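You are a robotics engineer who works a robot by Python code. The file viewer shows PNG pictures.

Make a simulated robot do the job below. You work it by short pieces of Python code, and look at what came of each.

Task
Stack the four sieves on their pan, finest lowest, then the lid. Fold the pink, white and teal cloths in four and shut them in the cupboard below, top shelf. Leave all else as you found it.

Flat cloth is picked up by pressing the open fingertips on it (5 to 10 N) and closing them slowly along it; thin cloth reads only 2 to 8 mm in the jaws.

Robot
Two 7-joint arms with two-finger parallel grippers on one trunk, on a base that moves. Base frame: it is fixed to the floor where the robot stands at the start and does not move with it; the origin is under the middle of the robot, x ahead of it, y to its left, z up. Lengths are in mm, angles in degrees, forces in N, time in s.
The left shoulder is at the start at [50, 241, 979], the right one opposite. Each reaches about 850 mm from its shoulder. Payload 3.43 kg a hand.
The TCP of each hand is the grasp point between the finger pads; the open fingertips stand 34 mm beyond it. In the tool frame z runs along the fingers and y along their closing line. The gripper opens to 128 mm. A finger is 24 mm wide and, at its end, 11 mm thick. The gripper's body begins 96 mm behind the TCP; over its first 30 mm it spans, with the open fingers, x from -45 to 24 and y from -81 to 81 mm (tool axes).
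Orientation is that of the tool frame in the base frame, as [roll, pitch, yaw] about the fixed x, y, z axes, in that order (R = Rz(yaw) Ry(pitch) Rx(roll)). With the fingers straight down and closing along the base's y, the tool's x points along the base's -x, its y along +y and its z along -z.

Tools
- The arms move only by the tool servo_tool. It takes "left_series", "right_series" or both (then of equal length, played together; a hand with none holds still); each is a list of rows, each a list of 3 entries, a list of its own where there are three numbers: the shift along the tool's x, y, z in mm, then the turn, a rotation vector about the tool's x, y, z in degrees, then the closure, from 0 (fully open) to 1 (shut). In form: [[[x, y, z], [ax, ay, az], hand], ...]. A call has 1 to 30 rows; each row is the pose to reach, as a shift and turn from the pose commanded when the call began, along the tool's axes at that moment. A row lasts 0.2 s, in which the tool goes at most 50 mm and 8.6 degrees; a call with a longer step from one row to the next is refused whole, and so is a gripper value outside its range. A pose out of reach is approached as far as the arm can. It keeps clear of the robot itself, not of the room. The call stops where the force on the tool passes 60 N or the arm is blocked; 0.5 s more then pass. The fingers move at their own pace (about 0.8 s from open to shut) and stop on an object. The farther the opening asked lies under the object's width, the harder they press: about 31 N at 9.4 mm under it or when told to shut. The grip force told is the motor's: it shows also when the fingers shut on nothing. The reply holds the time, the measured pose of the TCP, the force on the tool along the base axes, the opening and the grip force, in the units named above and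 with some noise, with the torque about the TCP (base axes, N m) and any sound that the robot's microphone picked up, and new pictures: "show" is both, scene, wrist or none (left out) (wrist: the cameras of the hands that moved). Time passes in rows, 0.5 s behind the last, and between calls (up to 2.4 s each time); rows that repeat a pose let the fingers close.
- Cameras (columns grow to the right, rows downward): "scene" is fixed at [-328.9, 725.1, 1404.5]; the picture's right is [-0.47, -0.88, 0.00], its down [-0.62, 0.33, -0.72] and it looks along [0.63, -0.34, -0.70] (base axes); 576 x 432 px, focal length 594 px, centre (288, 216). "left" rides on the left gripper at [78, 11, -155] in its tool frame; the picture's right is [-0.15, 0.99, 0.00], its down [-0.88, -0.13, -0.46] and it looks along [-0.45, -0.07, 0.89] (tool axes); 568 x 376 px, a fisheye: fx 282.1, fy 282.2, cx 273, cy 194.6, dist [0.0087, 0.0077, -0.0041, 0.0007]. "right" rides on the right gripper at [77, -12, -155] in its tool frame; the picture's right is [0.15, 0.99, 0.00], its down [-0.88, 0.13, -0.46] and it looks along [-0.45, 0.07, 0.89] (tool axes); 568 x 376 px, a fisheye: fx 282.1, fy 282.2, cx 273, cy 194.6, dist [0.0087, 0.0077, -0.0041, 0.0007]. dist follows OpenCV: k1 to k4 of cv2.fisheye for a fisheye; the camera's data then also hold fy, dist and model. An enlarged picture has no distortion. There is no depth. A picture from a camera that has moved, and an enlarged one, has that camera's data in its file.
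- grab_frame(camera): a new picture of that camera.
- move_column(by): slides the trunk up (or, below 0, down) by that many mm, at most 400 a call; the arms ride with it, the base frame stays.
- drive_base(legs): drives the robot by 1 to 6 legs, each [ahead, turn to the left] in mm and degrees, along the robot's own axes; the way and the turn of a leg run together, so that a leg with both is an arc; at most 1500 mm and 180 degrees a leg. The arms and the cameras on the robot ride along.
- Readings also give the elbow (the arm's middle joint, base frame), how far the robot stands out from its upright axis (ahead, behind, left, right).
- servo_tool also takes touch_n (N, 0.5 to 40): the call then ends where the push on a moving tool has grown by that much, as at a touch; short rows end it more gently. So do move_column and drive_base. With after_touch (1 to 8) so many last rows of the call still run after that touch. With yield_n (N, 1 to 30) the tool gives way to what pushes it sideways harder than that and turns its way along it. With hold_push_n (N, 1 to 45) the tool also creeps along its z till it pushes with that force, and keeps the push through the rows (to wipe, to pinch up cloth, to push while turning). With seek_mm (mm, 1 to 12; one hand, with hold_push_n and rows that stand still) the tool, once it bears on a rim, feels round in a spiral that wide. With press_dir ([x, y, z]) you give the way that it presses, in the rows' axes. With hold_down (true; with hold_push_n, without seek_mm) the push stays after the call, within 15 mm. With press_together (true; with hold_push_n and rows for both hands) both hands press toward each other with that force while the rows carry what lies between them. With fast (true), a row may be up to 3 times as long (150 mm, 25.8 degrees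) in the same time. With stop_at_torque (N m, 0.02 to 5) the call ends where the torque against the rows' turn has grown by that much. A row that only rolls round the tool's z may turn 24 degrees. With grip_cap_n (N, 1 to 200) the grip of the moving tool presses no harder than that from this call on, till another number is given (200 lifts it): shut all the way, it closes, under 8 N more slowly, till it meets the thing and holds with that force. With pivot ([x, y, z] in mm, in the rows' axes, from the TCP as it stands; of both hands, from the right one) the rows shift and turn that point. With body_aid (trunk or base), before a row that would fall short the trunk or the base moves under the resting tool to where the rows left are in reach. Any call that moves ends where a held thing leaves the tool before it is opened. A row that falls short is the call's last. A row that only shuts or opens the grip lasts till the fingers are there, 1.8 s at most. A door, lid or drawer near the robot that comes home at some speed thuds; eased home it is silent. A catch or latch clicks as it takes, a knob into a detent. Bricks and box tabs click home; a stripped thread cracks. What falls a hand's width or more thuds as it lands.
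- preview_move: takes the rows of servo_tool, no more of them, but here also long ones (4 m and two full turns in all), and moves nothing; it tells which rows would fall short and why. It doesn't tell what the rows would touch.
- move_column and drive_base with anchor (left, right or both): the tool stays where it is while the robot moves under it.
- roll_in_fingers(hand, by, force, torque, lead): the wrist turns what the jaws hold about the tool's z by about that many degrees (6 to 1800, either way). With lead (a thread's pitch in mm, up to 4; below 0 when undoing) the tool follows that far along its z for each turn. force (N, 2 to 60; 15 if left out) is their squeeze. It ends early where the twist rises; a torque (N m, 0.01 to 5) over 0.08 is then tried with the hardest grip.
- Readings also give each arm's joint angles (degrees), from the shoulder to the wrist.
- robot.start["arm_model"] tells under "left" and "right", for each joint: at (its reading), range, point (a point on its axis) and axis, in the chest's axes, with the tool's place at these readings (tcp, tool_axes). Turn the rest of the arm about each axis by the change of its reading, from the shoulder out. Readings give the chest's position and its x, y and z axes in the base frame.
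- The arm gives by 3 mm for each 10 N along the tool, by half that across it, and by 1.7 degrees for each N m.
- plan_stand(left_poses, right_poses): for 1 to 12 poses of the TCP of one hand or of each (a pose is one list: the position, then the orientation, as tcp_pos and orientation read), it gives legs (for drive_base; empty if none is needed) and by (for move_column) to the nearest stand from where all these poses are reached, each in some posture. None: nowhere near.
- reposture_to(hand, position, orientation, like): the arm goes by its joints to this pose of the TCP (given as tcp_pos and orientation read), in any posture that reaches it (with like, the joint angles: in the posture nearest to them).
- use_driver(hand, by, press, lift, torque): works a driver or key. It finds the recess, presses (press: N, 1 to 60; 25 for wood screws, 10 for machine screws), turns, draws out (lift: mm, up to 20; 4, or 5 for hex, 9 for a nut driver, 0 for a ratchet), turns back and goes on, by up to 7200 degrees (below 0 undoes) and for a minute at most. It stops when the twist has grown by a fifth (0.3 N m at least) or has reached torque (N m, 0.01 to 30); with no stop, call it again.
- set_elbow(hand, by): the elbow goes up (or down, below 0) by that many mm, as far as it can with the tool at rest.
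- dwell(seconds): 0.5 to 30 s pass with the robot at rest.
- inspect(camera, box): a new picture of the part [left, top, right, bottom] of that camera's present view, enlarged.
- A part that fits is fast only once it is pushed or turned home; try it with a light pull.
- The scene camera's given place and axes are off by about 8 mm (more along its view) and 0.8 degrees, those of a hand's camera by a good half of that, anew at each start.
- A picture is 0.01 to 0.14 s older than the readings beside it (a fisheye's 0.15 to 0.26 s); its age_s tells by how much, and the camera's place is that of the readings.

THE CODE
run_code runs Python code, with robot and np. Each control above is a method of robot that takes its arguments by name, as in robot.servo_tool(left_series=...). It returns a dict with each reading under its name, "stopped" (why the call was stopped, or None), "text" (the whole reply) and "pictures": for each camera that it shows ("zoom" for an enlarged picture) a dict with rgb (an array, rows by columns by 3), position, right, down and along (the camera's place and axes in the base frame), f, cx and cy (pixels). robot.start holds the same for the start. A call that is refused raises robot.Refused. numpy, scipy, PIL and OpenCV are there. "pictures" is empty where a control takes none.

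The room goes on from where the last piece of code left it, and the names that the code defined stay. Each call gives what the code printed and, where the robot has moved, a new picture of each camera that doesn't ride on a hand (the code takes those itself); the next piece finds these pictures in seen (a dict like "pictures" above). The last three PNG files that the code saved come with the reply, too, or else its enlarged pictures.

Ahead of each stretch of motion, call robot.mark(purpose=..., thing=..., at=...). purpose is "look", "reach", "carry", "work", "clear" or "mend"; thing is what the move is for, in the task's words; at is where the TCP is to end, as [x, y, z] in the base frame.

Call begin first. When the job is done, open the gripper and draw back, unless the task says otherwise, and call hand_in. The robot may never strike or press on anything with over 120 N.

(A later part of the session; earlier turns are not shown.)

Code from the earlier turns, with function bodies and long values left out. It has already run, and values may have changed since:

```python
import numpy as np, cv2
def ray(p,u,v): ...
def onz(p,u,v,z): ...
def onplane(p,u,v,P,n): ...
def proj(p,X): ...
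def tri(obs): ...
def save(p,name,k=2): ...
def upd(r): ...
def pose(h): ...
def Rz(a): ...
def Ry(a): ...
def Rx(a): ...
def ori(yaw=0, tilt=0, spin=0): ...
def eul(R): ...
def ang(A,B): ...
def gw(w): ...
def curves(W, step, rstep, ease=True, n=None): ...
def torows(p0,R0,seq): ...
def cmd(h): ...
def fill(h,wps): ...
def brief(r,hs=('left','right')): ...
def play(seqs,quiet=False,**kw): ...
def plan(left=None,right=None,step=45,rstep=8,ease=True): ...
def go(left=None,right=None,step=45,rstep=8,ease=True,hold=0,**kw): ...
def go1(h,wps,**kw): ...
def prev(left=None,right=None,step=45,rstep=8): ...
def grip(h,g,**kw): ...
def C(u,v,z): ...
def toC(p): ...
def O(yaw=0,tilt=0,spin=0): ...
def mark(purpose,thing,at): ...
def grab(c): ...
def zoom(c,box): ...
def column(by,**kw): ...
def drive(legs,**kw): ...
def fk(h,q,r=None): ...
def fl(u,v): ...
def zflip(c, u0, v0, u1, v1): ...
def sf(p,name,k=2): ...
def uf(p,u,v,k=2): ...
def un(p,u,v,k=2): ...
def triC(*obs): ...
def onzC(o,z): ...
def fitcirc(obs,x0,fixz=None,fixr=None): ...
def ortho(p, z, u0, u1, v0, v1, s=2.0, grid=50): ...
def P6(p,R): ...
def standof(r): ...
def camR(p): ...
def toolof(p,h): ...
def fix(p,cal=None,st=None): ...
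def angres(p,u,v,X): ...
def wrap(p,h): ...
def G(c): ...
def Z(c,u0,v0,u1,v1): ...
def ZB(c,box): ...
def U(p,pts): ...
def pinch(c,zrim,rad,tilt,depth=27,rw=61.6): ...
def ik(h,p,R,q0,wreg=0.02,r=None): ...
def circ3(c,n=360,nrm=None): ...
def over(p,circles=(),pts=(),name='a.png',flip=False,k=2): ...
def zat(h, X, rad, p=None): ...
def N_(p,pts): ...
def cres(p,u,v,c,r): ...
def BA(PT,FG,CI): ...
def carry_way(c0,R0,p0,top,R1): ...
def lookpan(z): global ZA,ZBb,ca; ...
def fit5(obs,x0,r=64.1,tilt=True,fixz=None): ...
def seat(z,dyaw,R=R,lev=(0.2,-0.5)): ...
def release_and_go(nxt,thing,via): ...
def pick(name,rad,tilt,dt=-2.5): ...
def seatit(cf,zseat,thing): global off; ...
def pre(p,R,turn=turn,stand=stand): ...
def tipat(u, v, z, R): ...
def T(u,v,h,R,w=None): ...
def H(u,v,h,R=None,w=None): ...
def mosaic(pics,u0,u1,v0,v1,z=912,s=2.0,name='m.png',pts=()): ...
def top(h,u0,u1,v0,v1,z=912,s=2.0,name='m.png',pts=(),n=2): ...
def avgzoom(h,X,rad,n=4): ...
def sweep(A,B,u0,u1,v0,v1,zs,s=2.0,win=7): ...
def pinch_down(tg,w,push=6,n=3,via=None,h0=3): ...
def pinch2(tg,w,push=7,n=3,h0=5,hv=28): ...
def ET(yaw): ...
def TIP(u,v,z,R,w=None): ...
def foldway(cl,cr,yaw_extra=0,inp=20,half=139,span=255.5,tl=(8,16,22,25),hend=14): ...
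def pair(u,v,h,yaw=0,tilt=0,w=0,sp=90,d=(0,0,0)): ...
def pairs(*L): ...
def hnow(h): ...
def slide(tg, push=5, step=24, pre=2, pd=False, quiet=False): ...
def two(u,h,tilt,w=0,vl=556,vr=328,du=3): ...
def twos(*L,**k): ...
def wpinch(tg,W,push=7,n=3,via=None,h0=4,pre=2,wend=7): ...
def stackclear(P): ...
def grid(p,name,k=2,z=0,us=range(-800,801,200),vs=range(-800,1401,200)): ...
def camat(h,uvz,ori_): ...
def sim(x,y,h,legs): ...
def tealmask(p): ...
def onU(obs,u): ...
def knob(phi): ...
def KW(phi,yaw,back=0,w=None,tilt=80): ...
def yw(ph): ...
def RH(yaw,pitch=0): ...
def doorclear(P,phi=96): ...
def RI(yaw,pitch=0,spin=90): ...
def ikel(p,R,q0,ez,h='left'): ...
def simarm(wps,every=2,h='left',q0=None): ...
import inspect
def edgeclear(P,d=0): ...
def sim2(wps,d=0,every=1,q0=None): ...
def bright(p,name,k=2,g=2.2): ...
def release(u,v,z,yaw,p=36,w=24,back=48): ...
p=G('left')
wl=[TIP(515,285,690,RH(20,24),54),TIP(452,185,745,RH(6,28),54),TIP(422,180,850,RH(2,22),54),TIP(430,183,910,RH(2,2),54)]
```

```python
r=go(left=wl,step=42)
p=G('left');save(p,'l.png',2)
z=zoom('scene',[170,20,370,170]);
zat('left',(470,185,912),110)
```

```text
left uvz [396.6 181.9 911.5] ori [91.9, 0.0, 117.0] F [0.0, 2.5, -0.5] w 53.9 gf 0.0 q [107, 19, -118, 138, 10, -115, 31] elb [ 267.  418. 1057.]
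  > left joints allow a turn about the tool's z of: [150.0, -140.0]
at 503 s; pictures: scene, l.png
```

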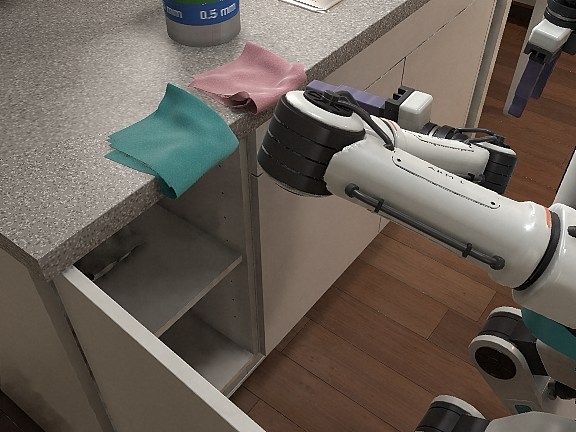

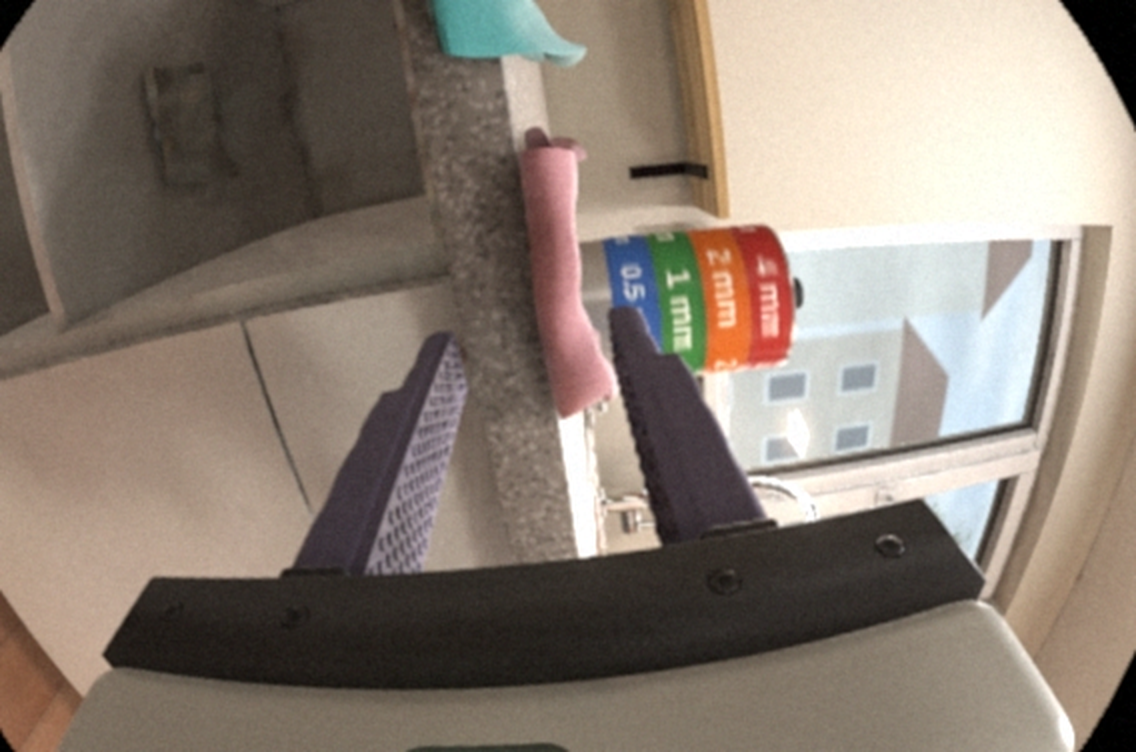

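```python
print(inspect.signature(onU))
for px in [(524,152),(577,152),(530,240),(579,240),(538,300),(582,300),(560,412),(612,390)]:
    print(px,np.round(onU(un(p,*px),464)))
for px in [(445,55),(437,10)]:
    print(px,np.round(onU(un(p,*px),472)))
for px in [(512,110),(525,230),(560,460)]:
    print('edge',px,np.round(onU(un(p,*px),493)))
```

```text
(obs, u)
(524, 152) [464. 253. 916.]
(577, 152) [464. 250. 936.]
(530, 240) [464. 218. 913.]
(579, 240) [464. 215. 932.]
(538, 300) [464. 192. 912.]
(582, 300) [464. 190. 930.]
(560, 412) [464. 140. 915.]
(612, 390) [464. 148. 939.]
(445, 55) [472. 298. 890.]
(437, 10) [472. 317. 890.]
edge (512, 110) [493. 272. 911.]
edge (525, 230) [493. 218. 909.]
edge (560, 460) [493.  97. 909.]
at 503 s; pictures: none, as the robot has not moved
```

```python
r=go(left=[TIP(470,188,914,RH(0,1),54)],step=25)
r=go(left=[TIP(491,188,914,RH(0,0),54)],step=10,touch_n=7)
print(r['stopped'],hnow('left'))
p=G('left');save(p,'l0.png',2)
if not r['stopped']:
    r=grip('left',1.0)
    p=G('left');save(p,'l.png',2)
    z=zoom('scene',[170,20,370,170]);
```

```text
left uvz [437.1 187.9 914.9] ori [91.2, 0.0, 114.9] F [-0.8, -0.3, 1.3] w 53.9 gf 0.1 q [109, 24, -120, 134, 6, -103, 29] elb [ 256.  448. 1062.]
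  > left joints allow a turn about the tool's z of: [240.0, -230.0]
  left uvz [458.  188.2 914.4] ori [90.1, -0.2, 115.0] F [1.4, 0.6, -0.7] w 53.6 gf 0.1 q [109, 24, -122, 130, 4, -100, 29] elb [ 256.  448. 1063.]
  > left joints allow a turn about the tool's z of: [230.0, -230.0]
None (np.float64(492.0321506443402), np.float64(188.1561837591852), np.float64(3.640659197086052))
  left uvz [457.9 188.  914.3] ori [90.1, -0.2, 114.9] F [0.7, -0.8, -0.5] w 2.5 gf 31.2 q [109, 24, -122, 130, 4, -100, 29] elb [ 256.  448. 1063.]
  > left joints allow a turn about the tool's z of: [230.0, -230.0]
at 506 s; pictures: scene, l0.png, l.png
```

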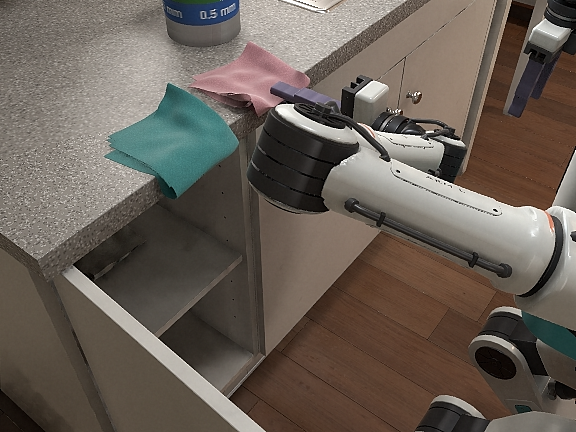

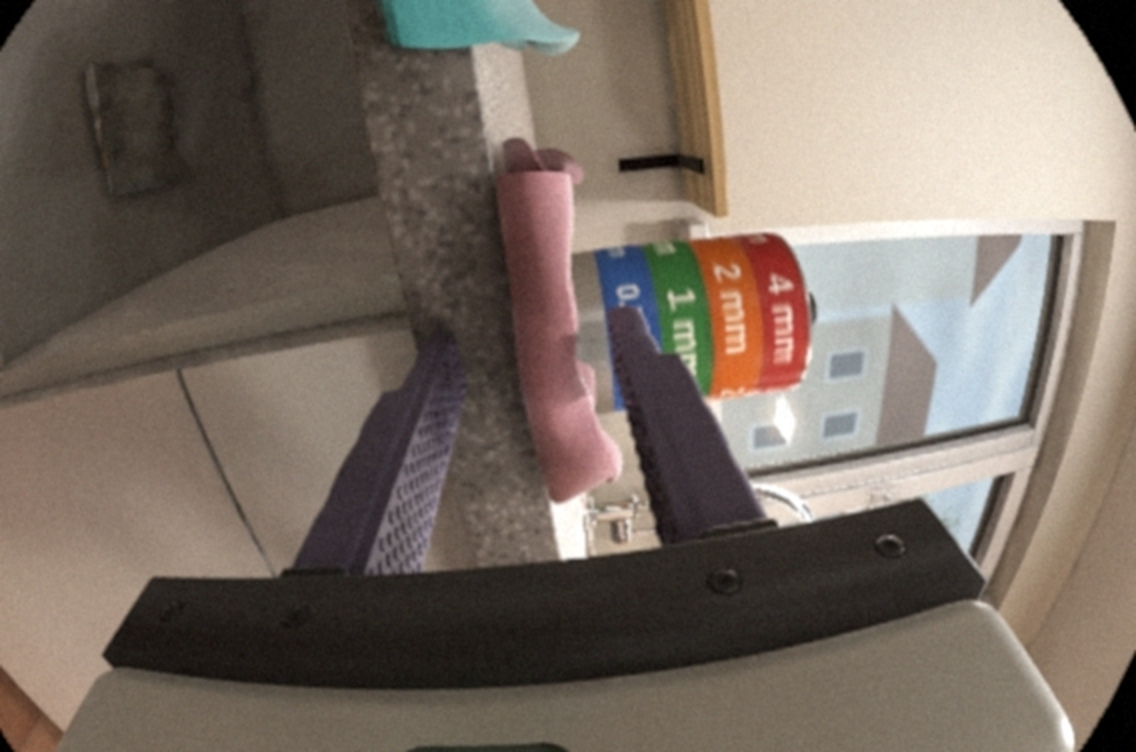

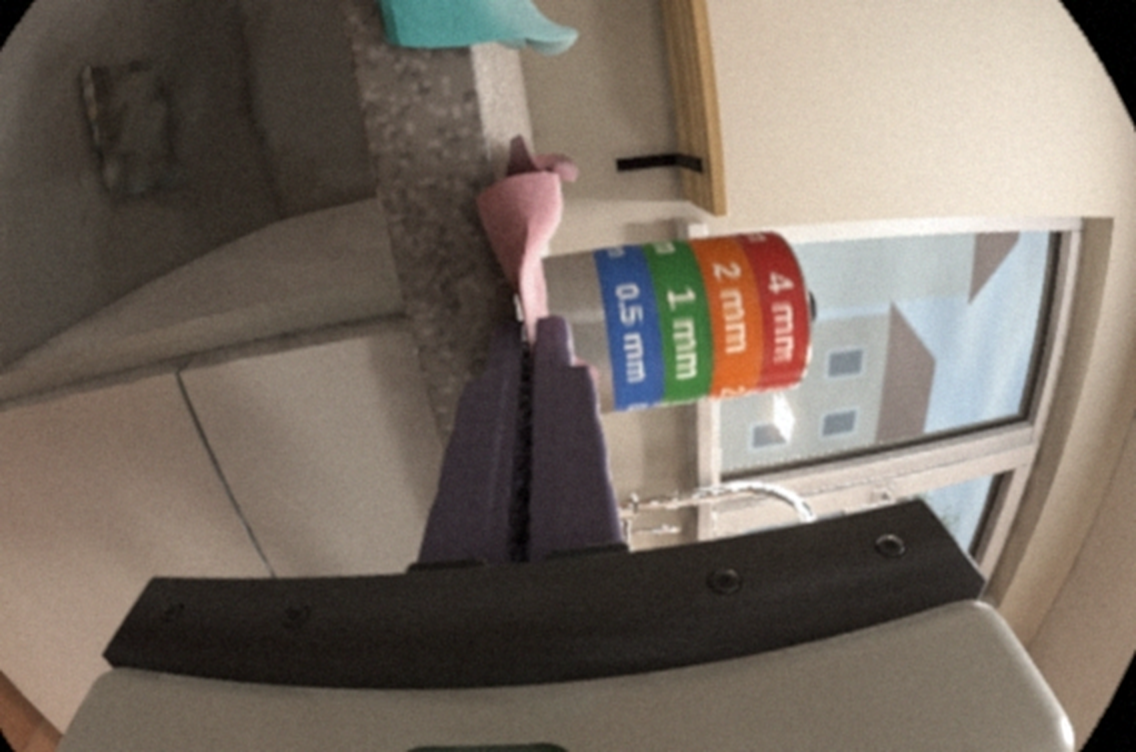

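```python
w1=[TIP(481,188,955,RH(0,8),0),TIP(456,188,1000,RH(0,20),0),TIP(420,185,968,RH(0,32),0),TIP(416,180,862,RH(0,38),0)]
w2=[TIP(448,190,745,RH(6,32),0),TIP(505,290,685,RH(20,24),0),TIP(610,312,672,RH(10,22),0),TIP(700,302,660,RH(0,21),0)]
sim2(w1+w2,0,1)
print(prev(left=w1+w2)['text'][:300])
```

```text
[ 113.   27. -117.  132.   14.  -97.   26.] 0.0 elb [ 245.  459. 1082.] tip [487. 188. 936.] (250, 3) [55, 79, 134]
[ 120.   31. -107.  133.   32.  -92.   18.] 0.0 elb [ 222.  477. 1111.] tip [475. 188. 973.] (261, 2) [99, 122, 173]
[125.  33. -99. 130.  50. -90.  10.] 0.0 elb [ 204.  486. 1131.] tip [ 457.  188. 1000.] (267, 2) [133, 157, 207]
[126.  33. -95. 130.  61. -91.   9.] 0.0 elb [ 201.  486. 1136.] tip [430. 187. 984.] (269, 2) [133, 160, 215]
[124.  32. -95. 131.  65. -91.  10.] 0.0 elb [ 209.  482. 1128.] tip [419. 183. 948.] (267, 2) [112, 142, 201]
[120.  31. -98. 132.  61. -90.  14.] 0.0 elb [ 222.  476. 1111.] tip [417. 181. 903.] (261, 2) [86, 118, 179]
[ 115.   30. -103.  133.   55.  -89.   18.] 0.0 elb [ 236.  470. 1091.] tip [416. 180. 858.] (251, 2) [78, 106, 165]
[ 110.   26. -109.  133.   45.  -91.   24.] 0.0 elb [ 253.  454. 1066.] tip [424. 181. 815.] (240, 2) [87, 105, 156]
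[ 104.   24. -115.  130.   36.  -92.   29.] 0.0 elb [ 265.  440. 1039.] tip [437. 184. 773.] (227, 2) [110, 117, 153]
[  98.   21. -120.  125.   28.  -94.   34.] 0.0 elb [ 274.  428. 1009.] tip [453. 197. 734.] (216, 3) [136, 139, 160]
[  95.   22. -124.  121.   23.  -95.   37.] 0.0 elb [274. 434. 991.] tip [471. 230. 710.] (199, 2) [152, 153, 165]
[  93.   24. -127.  116.   19.  -94.   40.] 0.0 elb [270. 445. 979.] tip [491. 268. 692.] (184, 3) [161, 161, 167]
[  92.   27. -130.  111.   15.  -89.   41.] 0.0 elb [264. 460. 974.] tip [519. 300. 681.] (170, 3) [163, 162, 165]
[  93.   29. -132.  105.   11.  -78.   39.] 0.0 elb [260. 469. 977.] tip [563. 309. 677.] (165, 3) [153, 152, 153]
[  92.   28. -133.   96.    8.  -67.   38.] 0.0 elb [261. 467. 975.] tip [607. 312. 672.] (165, 3) [140, 141, 141]
[  91.   27. -134.   85.    4.  -55.   38.] 0.0 elb [264. 461. 968.] tip [652. 310. 666.] (165, 2) [117, 132, 132]
[  89.   25. -133.   76.    1.  -46.   39.] 0.0 elb [268. 451. 959.] tip [685. 305. 662.] (168, 2) [102, 116, 126]
[  88.   24. -133.   71.   -1.  -42.   40.] 0.0 elb [270. 444. 953.] tip [700. 302. 660.] (171, 3) [96, 109, 123]
18 rows: every row is in reach
every row is in reach
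at 506 s; pictures: scene
```

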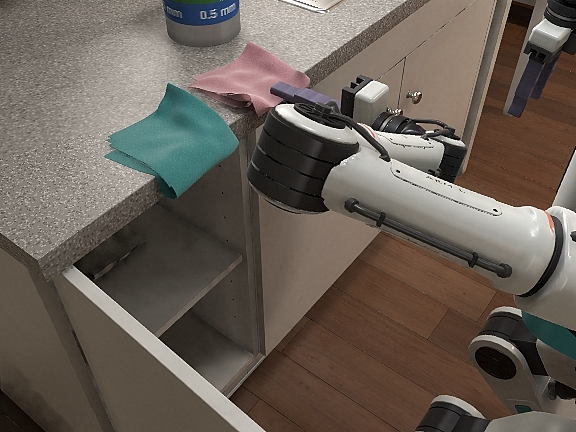

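```python
mark('carry','pink cloth',TIP(606,296,533,RH(0,36),0)[0])
r=go(left=w1,step=24)
p=G('left');save(p,'l.png',2)
print(pose('left')[0])
```

```text
left uvz [389.7 180.2 883.5] ori [128.1, -0.1, 114.9] F [0.4, 0.3, -0.3] w 2.5 gf 31.4 q [117, 29, -103, 132, 57, -87, 16] elb [ 231.  472. 1099.]
  > left joints allow a turn about the tool's z of: [220.0, -180.0]
[277.  328.  883.5]
at 509 s; pictures: scene, l.png
```

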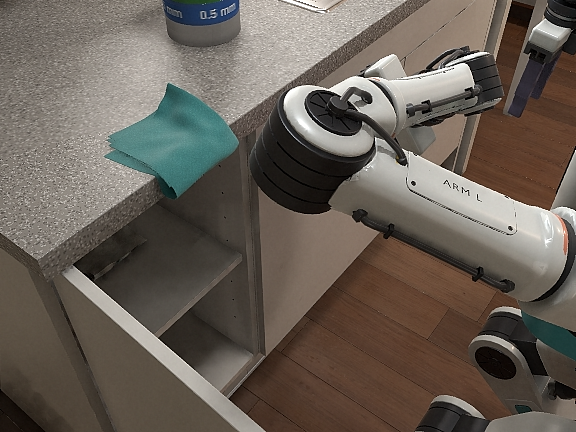

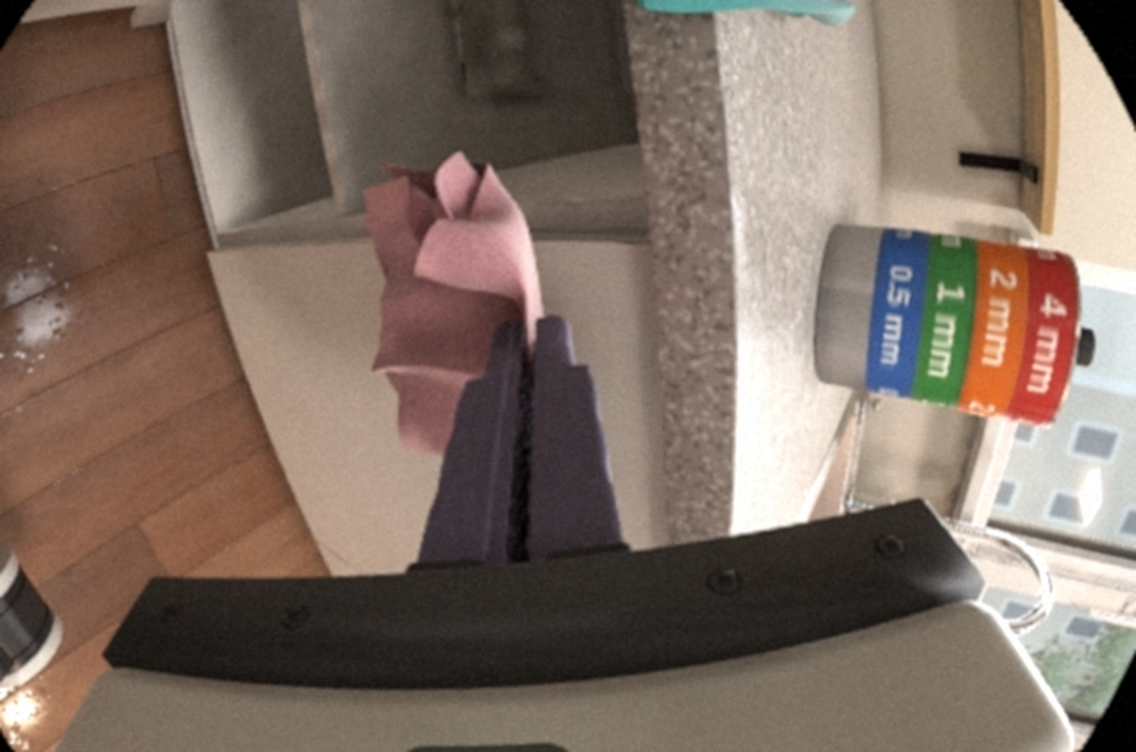

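```python
w2=[TIP(446,195,748,RH(6,32),0),TIP(500,305,688,RH(18,24),0),TIP(610,320,674,RH(9,22),0),TIP(706,308,660,RH(0,21),0)]
r=go(left=w2,step=32)
p=G('left');bright(p,'l.png',2,1.6)
s=grab('scene');z=zoom('scene',[60,170,280,335]);bright(z,'z.png',1,1.5)
```

```text
left uvz [675.1 307.9 671.9] ori [111.2, -0.2, 115.1] F [0.4, 0.5, 1.2] w 2.5 gf 31.1 q [82, 26, -122, 68, -2, -39, 30] elb [261. 459. 930.]
  > left joints allow a turn about the tool's z of: [220.0, -290.0]
at 514 s; pictures: scene, l.png, z.png
```

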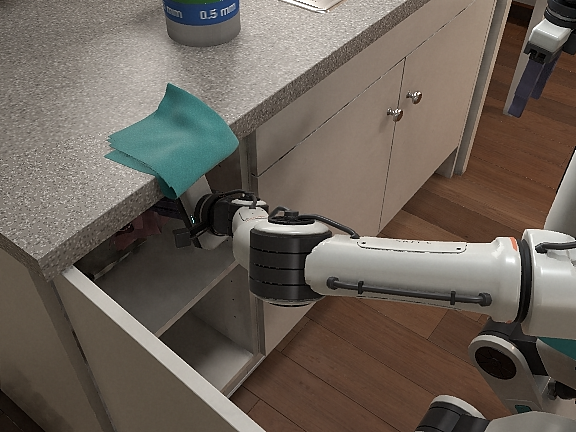

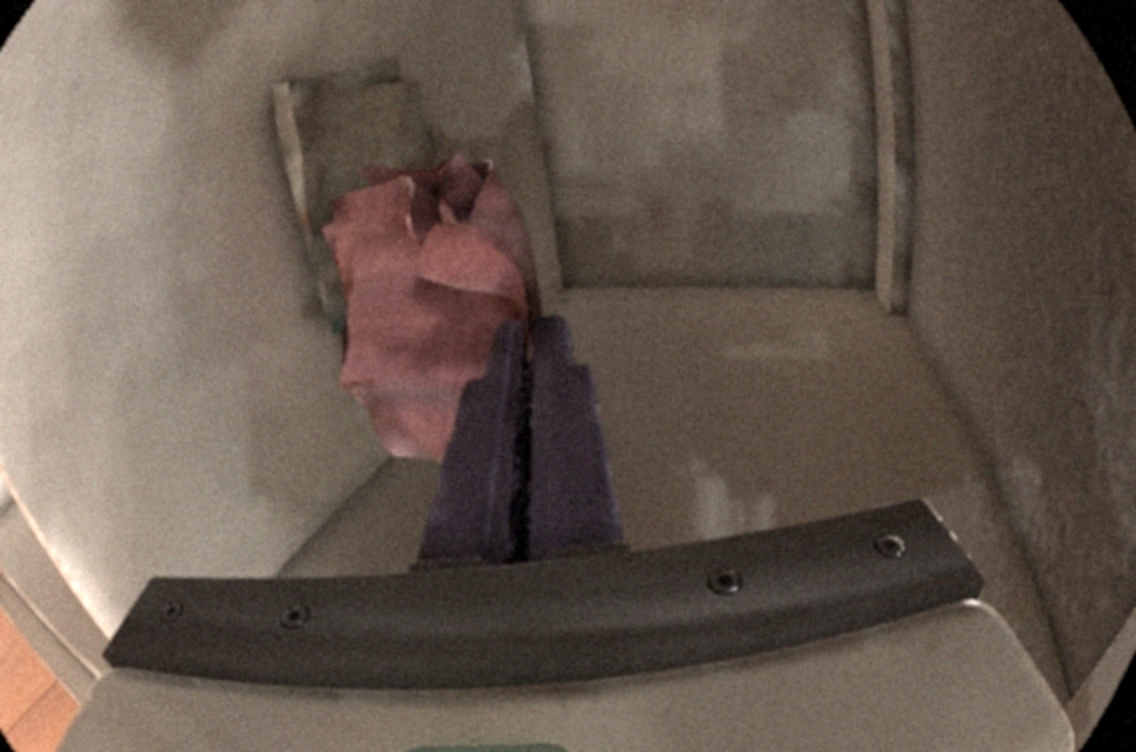

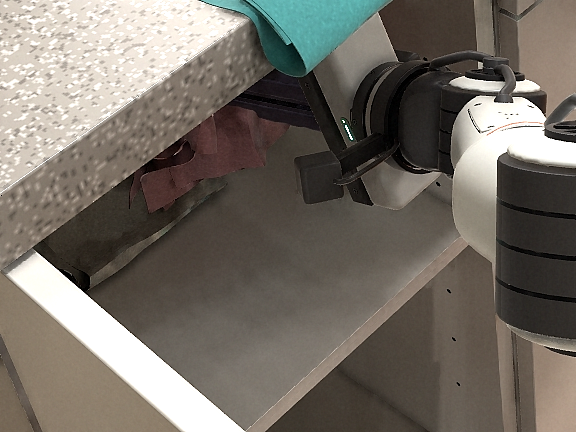

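```python
w3=[TIP(720,306,646,RH(0,22),0),TIP(706,305,622,RH(0,23),0),TIP(666,304,580,RH(0,26),0),TIP(630,304,550,RH(0,28),0)]
w4=[TIP(606,304,532,RH(0,29),0)]
w5=release(606,304,532,0,p=29,back=55)
sim2(w3+w4+w5,0,1)
print(prev(left=w3+w4+w5)['text'][:300])
```

```text
[  80.   24. -122.   62.   -2.  -36.   31.] 0.0 elb [265. 442. 918.] tip [719. 306. 642.] (159, 2) [102, 110, 127]
[  77.   25. -123.   65.   -4.  -39.   33.] 0.0 elb [260. 448. 904.] tip [693. 304. 606.] (151, 2) [129, 140, 163]
[  75.   26. -123.   69.   -5.  -42.   34.] 0.0 elb [254. 457. 895.] tip [661. 304. 575.] (141, 2) [153, 167, 196]
[  73.   28. -124.   74.   -7.  -46.   36.] 0.0 elb [246. 466. 885.] tip [626. 304. 547.] (132, 3) [177, 193, 230]
[  73.   30. -125.   79.   -8.  -49.   35.] 0.0 elb [242. 475. 886.] tip [605. 304. 543.] (123, 3) [186, 204, 242]
[  73.   34. -126.   88.   -9.  -54.   35.] 0.0 elb [235. 491. 890.] tip [572. 304. 547.] (109, 3) [200, 221, 254]
[  73.   35. -126.   91.  -10.  -57.   35.] 0.0 elb [231. 498. 891.] tip [557. 304. 548.] (103, 3) [207, 229, 260]
7 rows: every row is in reach
every row is in reach
at 514 s; pictures: scene
```

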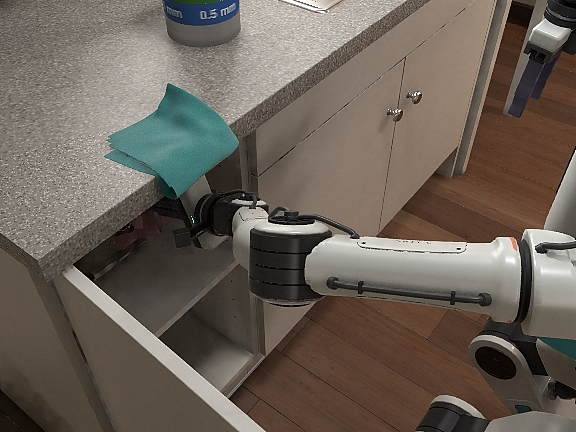

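```python
r=go(left=w3,step=18)
p=G('left');bright(p,'l.png',2,1.6)
s=grab('scene');z=zoom('scene',[60,170,280,335]);bright(z,'z.png',1,1.5)
```

```text
left uvz [600.2 303.8 565.8] ori [117.9, 0.1, 115.0] F [2.1, 0.2, 1.3] w 2.5 gf 31.0 q [71, 29, -121, 73, -7, -44, 33] elb [244. 469. 880.]
  > left joints allow a turn about the tool's z of: [220.0, -270.0]
at 516 s; pictures: scene, l.png, z.png
```

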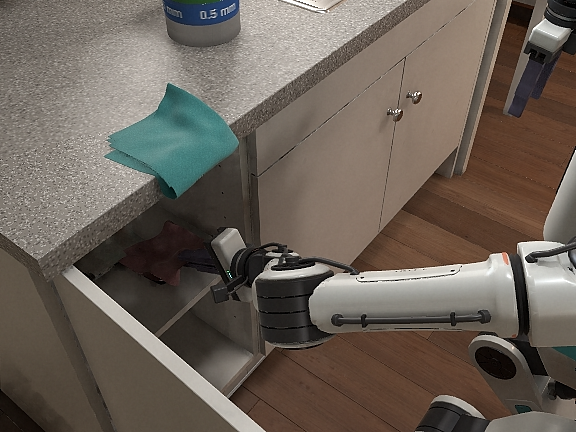

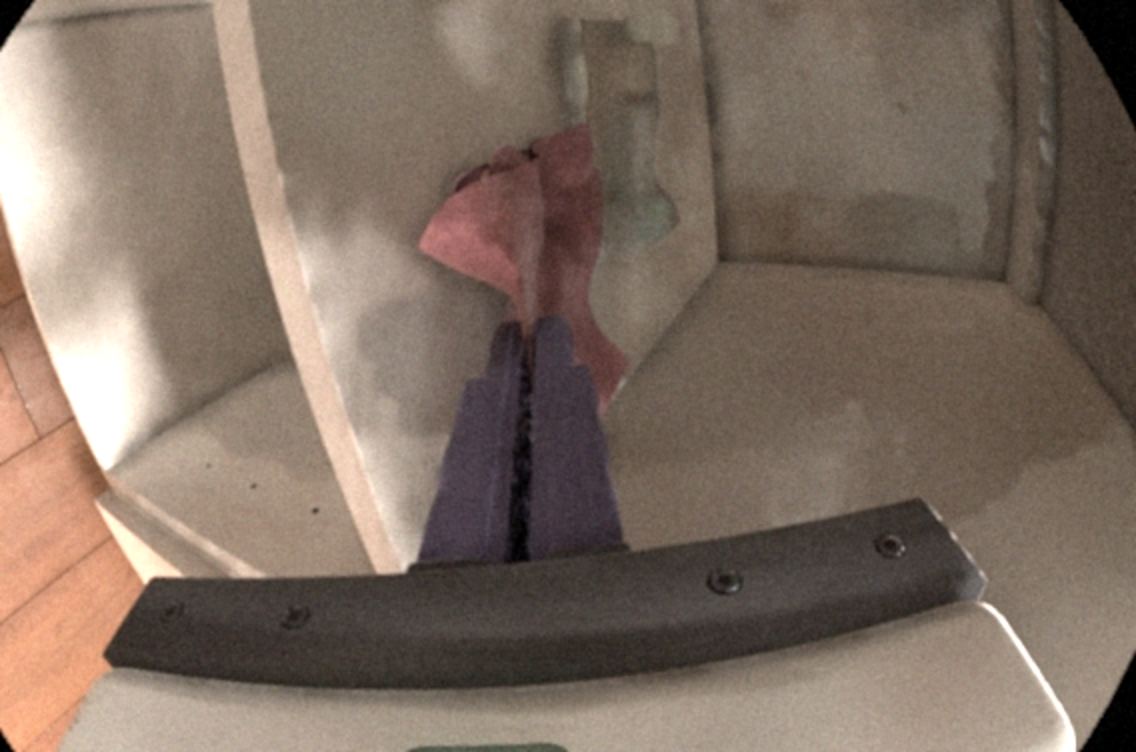

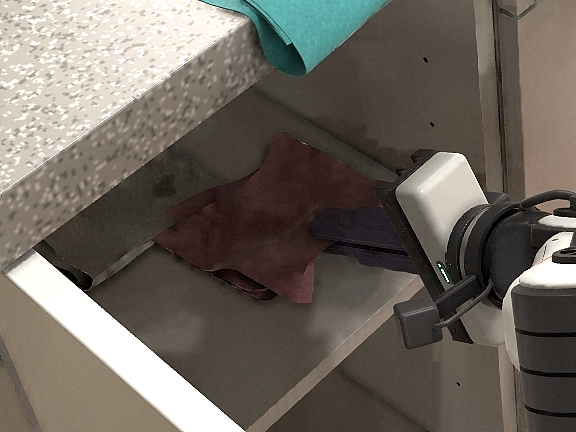

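```python
r=go(left=[TIP(609,304,532,RH(0,29),0)],step=12,touch_n=7)
print(r['stopped'],hnow('left'))
p=G('left');bright(p,'l.png',2,1.6)
s=grab('scene');z=zoom('scene',[100,200,240,305]);bright(z,'z.png',1,1.8)
```

```text
left uvz [579.9 303.7 549.1] ori [118.8, 0.3, 115.0] F [-1.8, 0.6, -0.1] w 2.5 gf 31.0 q [69, 30, -121, 76, -9, -46, 34] elb [238. 474. 871.]
  > left joints allow a turn about the tool's z of: [220.0, -250.0]
None (np.float64(609.6681617161347), np.float64(303.60220490811264), np.float64(-377.97940039161267))
at 518 s; pictures: scene, l.png, z.png
```

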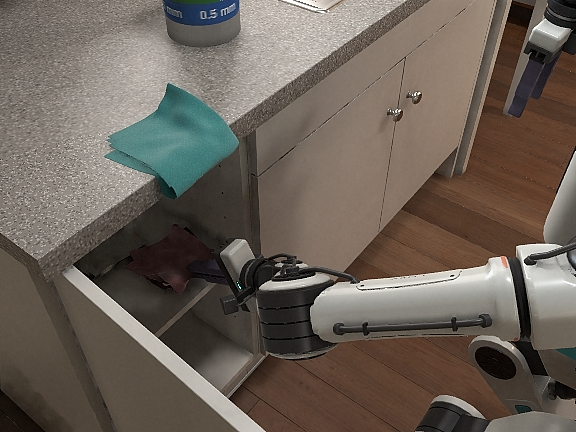

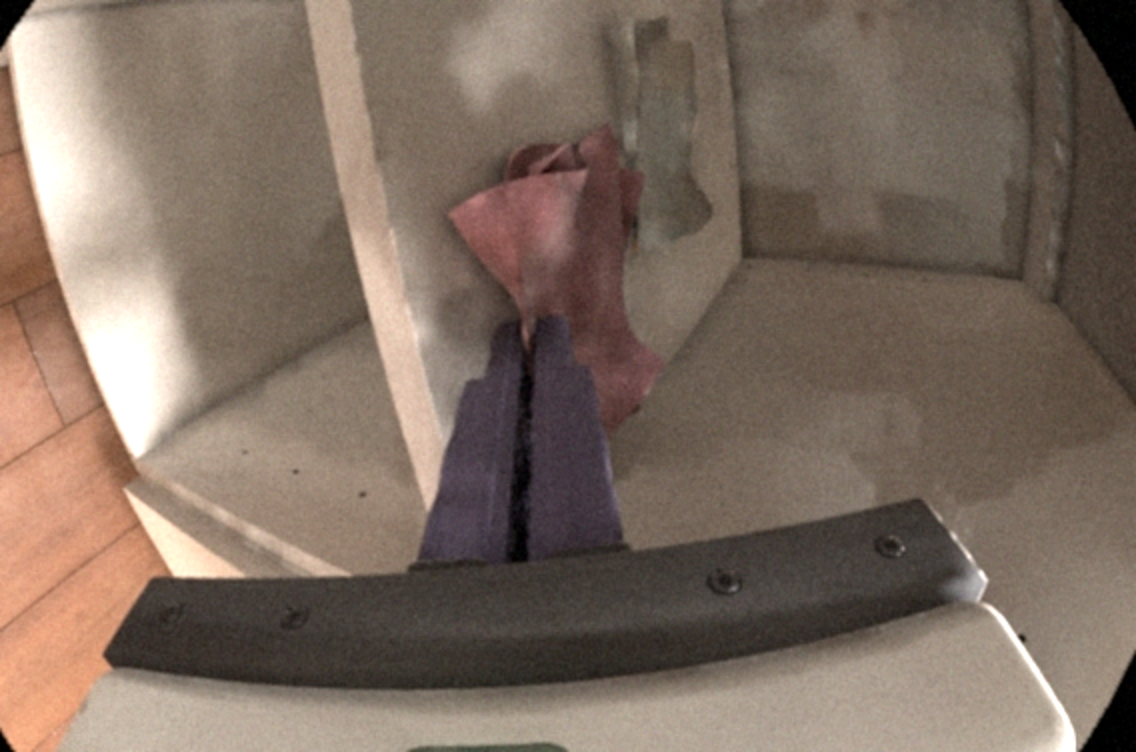

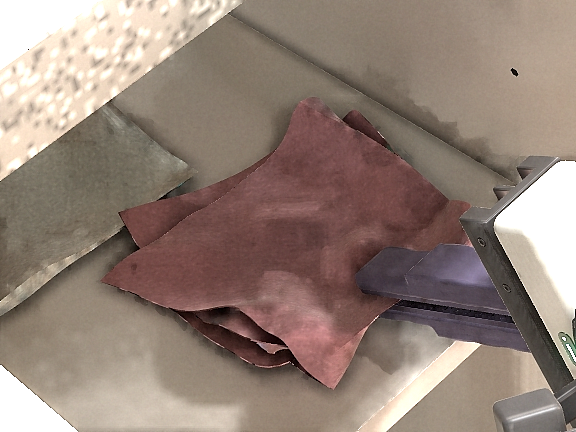

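```python
w5=release(609,304,532,0,p=29,back=52)
mark('clear','pink cloth',w5[-1][0])
r=go(left=w5[:2],step=8)
r=go(left=[w5[2],TIP(548,310,640,RH(10,34),40)],step=25)
p=G('left');bright(p,'l.png',2,1.6)
s=grab('scene');z=zoom('scene',[100,200,240,305]);bright(z,'z.png',1,1.8)
top('left',550,800,200,420,z=524,s=3,name='m.png')
```

```text
left uvz [582.9 303.7 559.2] ori [119.2, 0.2, 115.0] F [-2.1, 0.1, -2.0] w 23.6 gf 0.0 q [71, 30, -120, 77, -7, -46, 32] elb [239. 477. 878.]
  > left joints allow a turn about the tool's z of: [220.0, -250.0]
  left uvz [520.6 305.3 659.2] ori [124.0, -0.2, 124.9] F [-3.1, 0.0, -0.9] w 39.7 gf 0.0 q [84, 38, -118, 105, 13, -68, 21] elb [233. 514. 942.]
  > left joints allow a turn about the tool's z of: [210.0, -240.0]
at 521 s; pictures: scene, l.png, z.png, m.png
```

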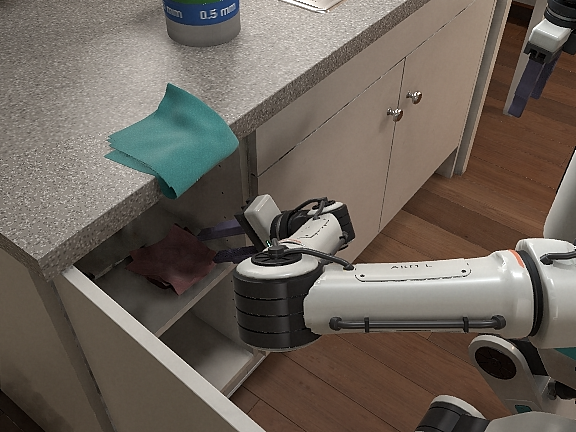

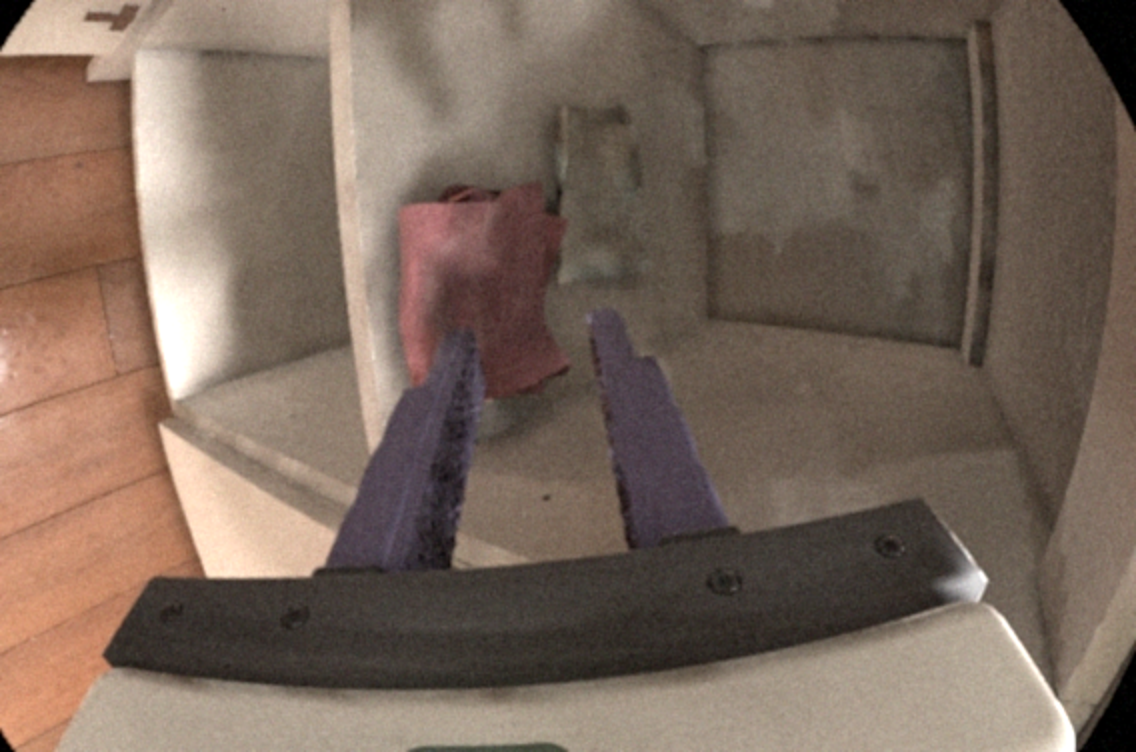

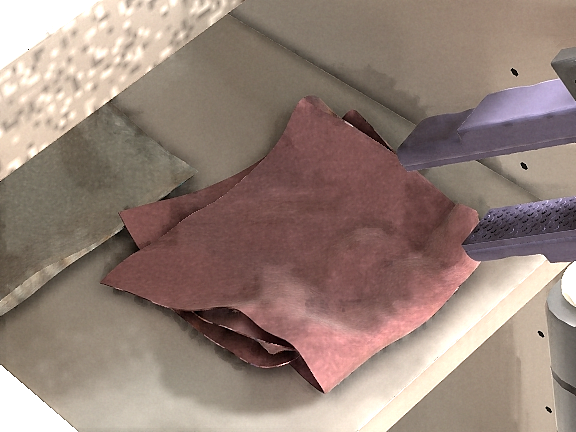

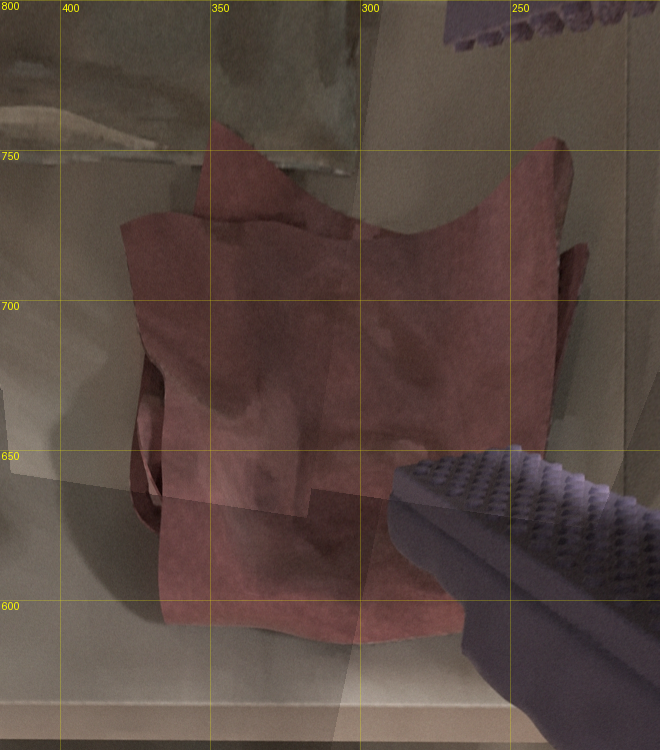

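```python
wa=[TIP(462,300,700,RH(20,24),54),TIP(430,335,790,RH(20,8),58),TIP(436,350,872,RH(16,-14),58)]
wb=[TIP(488,366,902,RH(16,-18),58)]
wc=[TIP(482,364,950,RH(16,0),0),TIP(456,358,1000,RH(16,20),0),TIP(420,350,968,RH(16,32),0),TIP(416,350,862,RH(16,38),0),TIP(450,370,745,RH(20,32),0),TIP(520,430,688,RH(24,24),0),TIP(620,462,672,RH(20,22),0),TIP(716,474,660,RH(16,21),0)]
wd=[TIP(722,474,646,RH(16,22),0),TIP(668,474,580,RH(16,26),0),TIP(609,474,532,RH(16,29),0),TIP(560,460,548,RH(16,29),0)]
sim2(wa+wb+wc+wd,0,1)
print(prev(left=wa+wb)['text'][:300])
s=grab('scene');z=zoom('scene',[95,70,255,210])
```

```text
[  83.   38. -118.  110.   12.  -77.   25.] 0.0 elb [235. 509. 938.] tip [527. 303. 649.] (111, 3) [167, 170, 181]
[  82.   35. -118.  117.   10.  -91.   29.] 0.0 elb [241. 498. 932.] tip [490. 295. 672.] (116, 2) [175, 177, 184]
[  82.   34. -118.  124.    8. -105.   32.] 0.0 elb [245. 492. 930.] tip [459. 302. 705.] (121, 3) [168, 166, 178]
[  90.   32. -128.  131.    7. -112.   39.] 0.0 elb [252. 486. 966.] tip [440. 319. 744.] (145, 3) [143, 145, 171]
[  58.   46.  -94.  136.  -25. -112.    6.] 0.1 elb [177. 543. 852.] tip [430. 334. 787.] (61, 2) [116, 125, 164]
[  59.   48.  -97.  136.  -33. -111.    6.] 0.0 elb [173. 551. 861.] tip [432. 340. 819.] (53, 2) [94, 108, 155]
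[  61.   50. -100.  136.  -41. -109.    6.] 0.0 elb [168. 560. 869.] tip [433. 344. 848.] (45, 2) [78, 98, 151]
[  62.   53. -102.  134.  -48. -106.    8.] 0.0 elb [161. 571. 879.] tip [438. 352. 875.] (37, 3) [63, 89, 147]
[  66.   54. -100.  128.  -45. -100.   11.] 0.0 elb [162. 575. 892.] tip [477. 363. 893.] (38, 3) [21, 51, 112]
[ 70.  56. -96. 132. -35. -97.   7.] 0.0 elb [162. 580. 909.] tip [488. 366. 915.] (45, 3) [25, 54, 113]
[ 75.  57. -89. 137. -18. -98.   1.] 0.0 elb [163. 584. 930.] tip [485. 365. 937.] (60, 3) [52, 76, 132]
[  81.   57.  -81.  140.    0. -100.   -4.] 0.0 elb [167. 584. 952.] tip [480. 363. 959.] (80, 3) [79, 102, 154]
[  88.   56.  -73.  139.   20. -103.   -9.] 0.0 elb [175. 580. 976.] tip [471. 361. 986.] (104, 2) [111, 134, 184]
[  93.   53.  -66.  136.   36. -108.  -12.] 0.0 elb [182. 573. 995.] tip [ 458.  358. 1000.] (124, 2) [132, 156, 206]
[  96.   52.  -64.  136.   48. -112.   -9.] 0.0 elb [ 184.  569. 1008.] tip [433. 353. 986.] (138, 3) [132, 159, 213]
[  96.   53.  -65.  137.   54. -112.   -6.] 0.0 elb [ 182.  572. 1005.] tip [419. 350. 952.] (134, 3) [114, 144, 202]
[  90.   55.  -68.  139.   51. -109.   -4.] 0.0 elb [176. 578. 986.] tip [417. 350. 906.] (114, 3) [87, 118, 179]
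[  85.   56.  -72.  141.   46. -106.   -1.] 0.0 elb [170. 583. 967.] tip [416. 350. 861.] (95, 2) [77, 105, 165]
[  79.   57.  -78.  141.   34. -104.    2.] 0.8 elb [168. 583. 945.] tip [422. 354. 818.] (74, 2) [85, 104, 156]
[  73.   57.  -84.  138.   22. -100.    5.] 0.0 elb [163. 583. 925.] tip [435. 361. 777.] (56, 2) [107, 115, 153]
[ 69.  56. -89. 133.  12. -95.   8.] 0.0 elb [160. 582. 908.] tip [454. 373. 739.] (44, 3) [130, 133, 155]
[ 66.  56. -92. 126.   4. -90.  11.] 0.0 elb [154. 583. 899.] tip [479. 396. 711.] (36, 2) [144, 146, 157]
[ 64.  56. -94. 118.  -1. -84.  14.] 0.0 elb [153. 581. 892.] tip [509. 422. 692.] (33, 2) [153, 153, 158]
[ 64.  55. -94. 109.  -3. -75.  14.] 0.0 elb [157. 578. 891.] tip [547. 442. 682.] (35, 3) [150, 149, 153]
[ 65.  53. -93.  99.  -3. -67.  13.] 0.0 elb [167. 570. 890.] tip [589. 455. 676.] (40, 2) [141, 140, 142]
[ 66.  49. -93.  88.  -3. -58.  13.] 0.0 elb [181. 556. 887.] tip [633. 464. 671.] (51, 3) [132, 131, 132]
[ 67.  44. -93.  75.  -2. -49.  12.] 0.0 elb [200. 536. 884.] tip [677. 471. 667.] (68, 3) [119, 119, 119]
[ 68.  37. -93.  59.  -2. -38.  11.] 0.0 elb [221. 505. 877.] tip [719. 474. 657.] (95, 3) [113, 113, 115]
[ 64.  36. -94.  57.  -4. -37.  13.] 0.0 elb [218. 499. 862.] tip [707. 474. 616.] (100, 2) [139, 141, 147]
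[ 61.  39. -94.  63.  -6. -40.  16.] 0.0 elb [203. 515. 853.] tip [673. 474. 585.] (87, 3) [169, 172, 181]
[ 57.  41. -94.  67.  -9. -41.  19.] 0.0 elb [189. 524. 843.] tip [642. 475. 552.] (79, 2) [200, 206, 218]
[ 54.  45. -95.  74. -11. -45.  22.] 0.0 elb [172. 540. 840.] tip [604. 473. 532.] (65, 2) [227, 235, 248]
[ 53.  49. -95.  84. -12. -51.  22.] 0.0 elb [157. 556. 845.] tip [573. 465. 540.] (50, 3) [239, 248, 256]
[ 53.  51. -95.  88. -12. -53.  21.] 0.0 elb [151. 563. 849.] tip [560. 460. 548.] (44, 3) [242, 247, 256]
11 rows: every row is in reach
every row is in reach
at 521 s; pictures: scene, 1213_zoom.png
```

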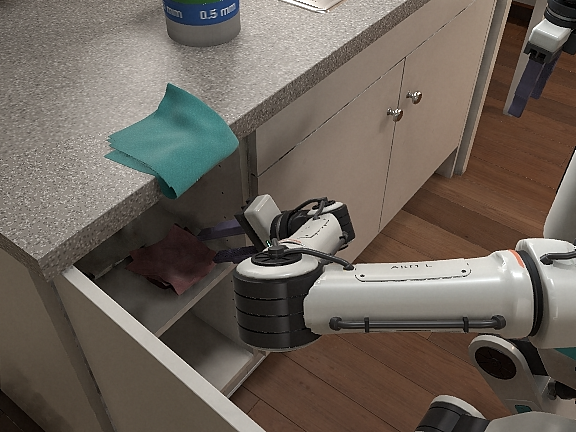

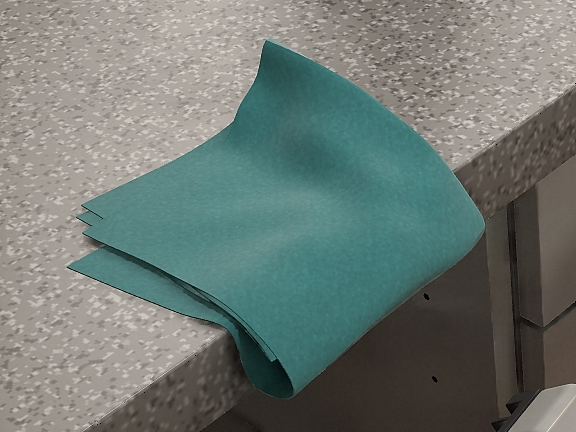

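```python
wa=[TIP(470,280,700,RH(10,30),54),TIP(432,290,790,RH(6,24),58),TIP(432,335,860,RH(6,4),58),TIP(440,360,880,RH(6,-12),58)]
wb=[TIP(490,366,904,RH(6,-16),58)]
wc=[TIP(484,364,950,RH(6,0),0),TIP(460,356,1000,RH(6,22),0),TIP(424,335,968,RH(6,36),0),TIP(420,300,862,RH(6,42),0),TIP(452,290,745,RH(10,36),0),TIP(520,340,688,RH(20,26),0),TIP(630,425,672,RH(20,22),0),TIP(716,464,660,RH(14,21),0)]
wd=[TIP(722,464,646,RH(14,22),0),TIP(668,464,580,RH(14,26),0),TIP(609,464,532,RH(14,29),0),TIP(560,450,548,RH(14,29),0)]
sim2(wa+wb+wc+wd,0,1)
print(prev(left=wa+wb)['text'][:300])
```

```text
[  84.   39. -118.  110.   13.  -74.   23.] 0.0 elb [233. 513. 942.] tip [528. 299. 650.] (111, 3) [162, 166, 178]
[  85.   38. -118.  119.   12.  -83.   25.] 0.0 elb [234. 512. 946.] tip [494. 283. 674.] (114, 3) [165, 168, 179]
[  87.   40. -118.  128.   11.  -90.   25.] 0.0 elb [230. 519. 956.] tip [465. 281. 708.] (116, 3) [155, 156, 169]
[  91.   44. -117.  136.   11.  -93.   23.] 0.0 elb [219. 535. 973.] tip [446. 285. 750.] (119, 2) [130, 132, 159]
[  92.   46. -113.  141.   11.  -97.   19.] 7.6 elb [210. 546. 979.] tip [431. 290. 792.] (119, 3) [102, 111, 152]
[  81.   48. -105.  141.   -4. -104.   12.] 22.6 elb [202. 551. 937.] tip [428. 306. 826.] (83, 3) [80, 94, 143]
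[ 67.  55. -96. 141. -24. -99.   5.] 26.4 elb [161. 577. 897.] tip [430. 328. 853.] (39, 3) [65, 84, 138]
[ 57.  62. -92. 141. -37. -90.   7.] 16.4 elb [122. 599. 888.] tip [434. 342. 866.] (21, 2) [62, 85, 142]
[ 56.  66. -93. 141. -44. -87.  10.] 0.7 elb [103. 612. 896.] tip [438. 354. 875.] (33, 3) [64, 90, 149]
[ 58.  66. -92. 135. -48. -83.  15.] 0.0 elb [104. 612. 899.] tip [463. 365. 889.] (32, 3) [37, 66, 126]
[ 62.  65. -89. 133. -42. -79.  13.] 0.0 elb [114. 610. 907.] tip [490. 366. 910.] (35, 3) [20, 49, 109]
[ 69.  68. -84. 139. -22. -79.   4.] 0.0 elb [110. 616. 930.] tip [487. 365. 934.] (56, 3) [48, 73, 129]
[ 75.  68. -76. 141.  -0. -80.  -5.] 5.6 elb [117. 615. 946.] tip [482. 364. 957.] (71, 2) [74, 96, 147]
[ 83.  67. -68. 141.  23. -85. -13.] 2.0 elb [124. 613. 967.] tip [475. 361. 982.] (91, 2) [106, 128, 178]
[ 90.  64. -63. 138.  40. -91. -18.] 0.0 elb [137. 606. 987.] tip [465. 358. 999.] (110, 2) [129, 152, 201]
[ 94.  61. -61. 135.  52. -97. -20.] 0.0 elb [149. 597. 999.] tip [449. 351. 994.] (123, 2) [133, 158, 209]
[  96.   57.  -60.  135.   61. -103.  -18.] 0.0 elb [ 163.  587. 1005.] tip [426. 338. 973.] (131, 2) [127, 155, 210]
[  93.   54.  -62.  136.   60. -104.  -13.] 0.0 elb [177. 577. 997.] tip [419. 319. 934.] (125, 3) [103, 133, 192]
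[  89.   53.  -67.  138.   55. -103.   -9.] 0.0 elb [186. 570. 980.] tip [418. 305. 891.] (111, 3) [80, 111, 172]
[  84.   52.  -72.  138.   48. -101.   -6.] 0.0 elb [188. 568. 960.] tip [423. 299. 846.] (93, 2) [71, 97, 156]
[ 78.  51. -78. 138.  35. -98.  -3.] 0.0 elb [190. 563. 936.] tip [433. 296. 803.] (75, 3) [85, 100, 147]
[ 72.  49. -84. 135.  24. -96.   1.] 0.0 elb [193. 555. 913.] tip [446. 292. 761.] (63, 2) [112, 117, 149]
[ 68.  45. -89. 128.  12. -95.   6.] 0.0 elb [197. 541. 890.] tip [467. 296. 724.] (64, 2) [134, 138, 155]
[ 65.  45. -92. 120.   4. -91.   9.] 0.0 elb [195. 538. 877.] tip [496. 320. 699.] (65, 3) [146, 148, 157]
[ 64.  44. -93. 112.  -0. -87.  12.] 0.0 elb [194. 536. 872.] tip [530. 347. 685.] (66, 2) [149, 150, 155]
[ 65.  46. -93. 105.  -1. -79.  12.] 0.0 elb [191. 542. 876.] tip [565. 375. 679.] (61, 2) [143, 143, 147]
[ 65.  46. -93.  97.  -2. -71.  12.] 0.0 elb [191. 543. 879.] tip [600. 404. 676.] (61, 3) [136, 135, 137]
[ 66.  45. -92.  87.  -2. -62.  12.] 0.0 elb [196. 538. 880.] tip [637. 429. 671.] (65, 2) [130, 128, 130]
[ 67.  43. -93.  76.  -2. -50.  11.] 0.0 elb [204. 530. 881.] tip [676. 450. 668.] (72, 2) [120, 119, 119]
[ 67.  38. -93.  61.  -3. -38.  11.] 0.0 elb [218. 509. 877.] tip [717. 464. 659.] (91, 3) [114, 113, 114]
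[ 64.  36. -93.  57.  -4. -35.  13.] 0.0 elb [218. 500. 862.] tip [708. 464. 618.] (100, 3) [139, 140, 146]
[ 61.  39. -93.  64.  -7. -38.  15.] 0.0 elb [202. 515. 853.] tip [675. 464. 586.] (86, 2) [169, 172, 180]
[ 57.  41. -93.  67. -10. -40.  19.] 0.0 elb [188. 524. 842.] tip [643. 465. 553.] (79, 3) [201, 206, 218]
[ 54.  45. -94.  74. -12. -44.  21.] 0.0 elb [170. 540. 838.] tip [604. 463. 532.] (65, 3) [228, 236, 248]
[ 53.  49. -94.  84. -13. -50.  21.] 0.0 elb [156. 557. 844.] tip [573. 455. 540.] (50, 3) [241, 249, 257]
[ 53.  51. -94.  89. -13. -52.  20.] 0.0 elb [150. 564. 848.] tip [560. 450. 548.] (44, 3) [243, 248, 257]
12 rows: left hand would fall short: row 6, 7, 8, 9 (row 6: joint 4 at its end (1 is at the shoulder); short by 14.0 mm and 3.0 degrees; another posture of the arm reaches the last pose; with body_aid the robot looks for a place from which the rows are in reach)
left hand would fall short: row 6, 7, 8, 9 (row 6: joint 4 at its end (1 is at the shoulder); short by 14.0 mm and 3.0 degrees; another posture of the arm reaches the last pose; with body_aid the robot looks for a place from which the rows are in reach)
at 521 s; pictures: scene
```

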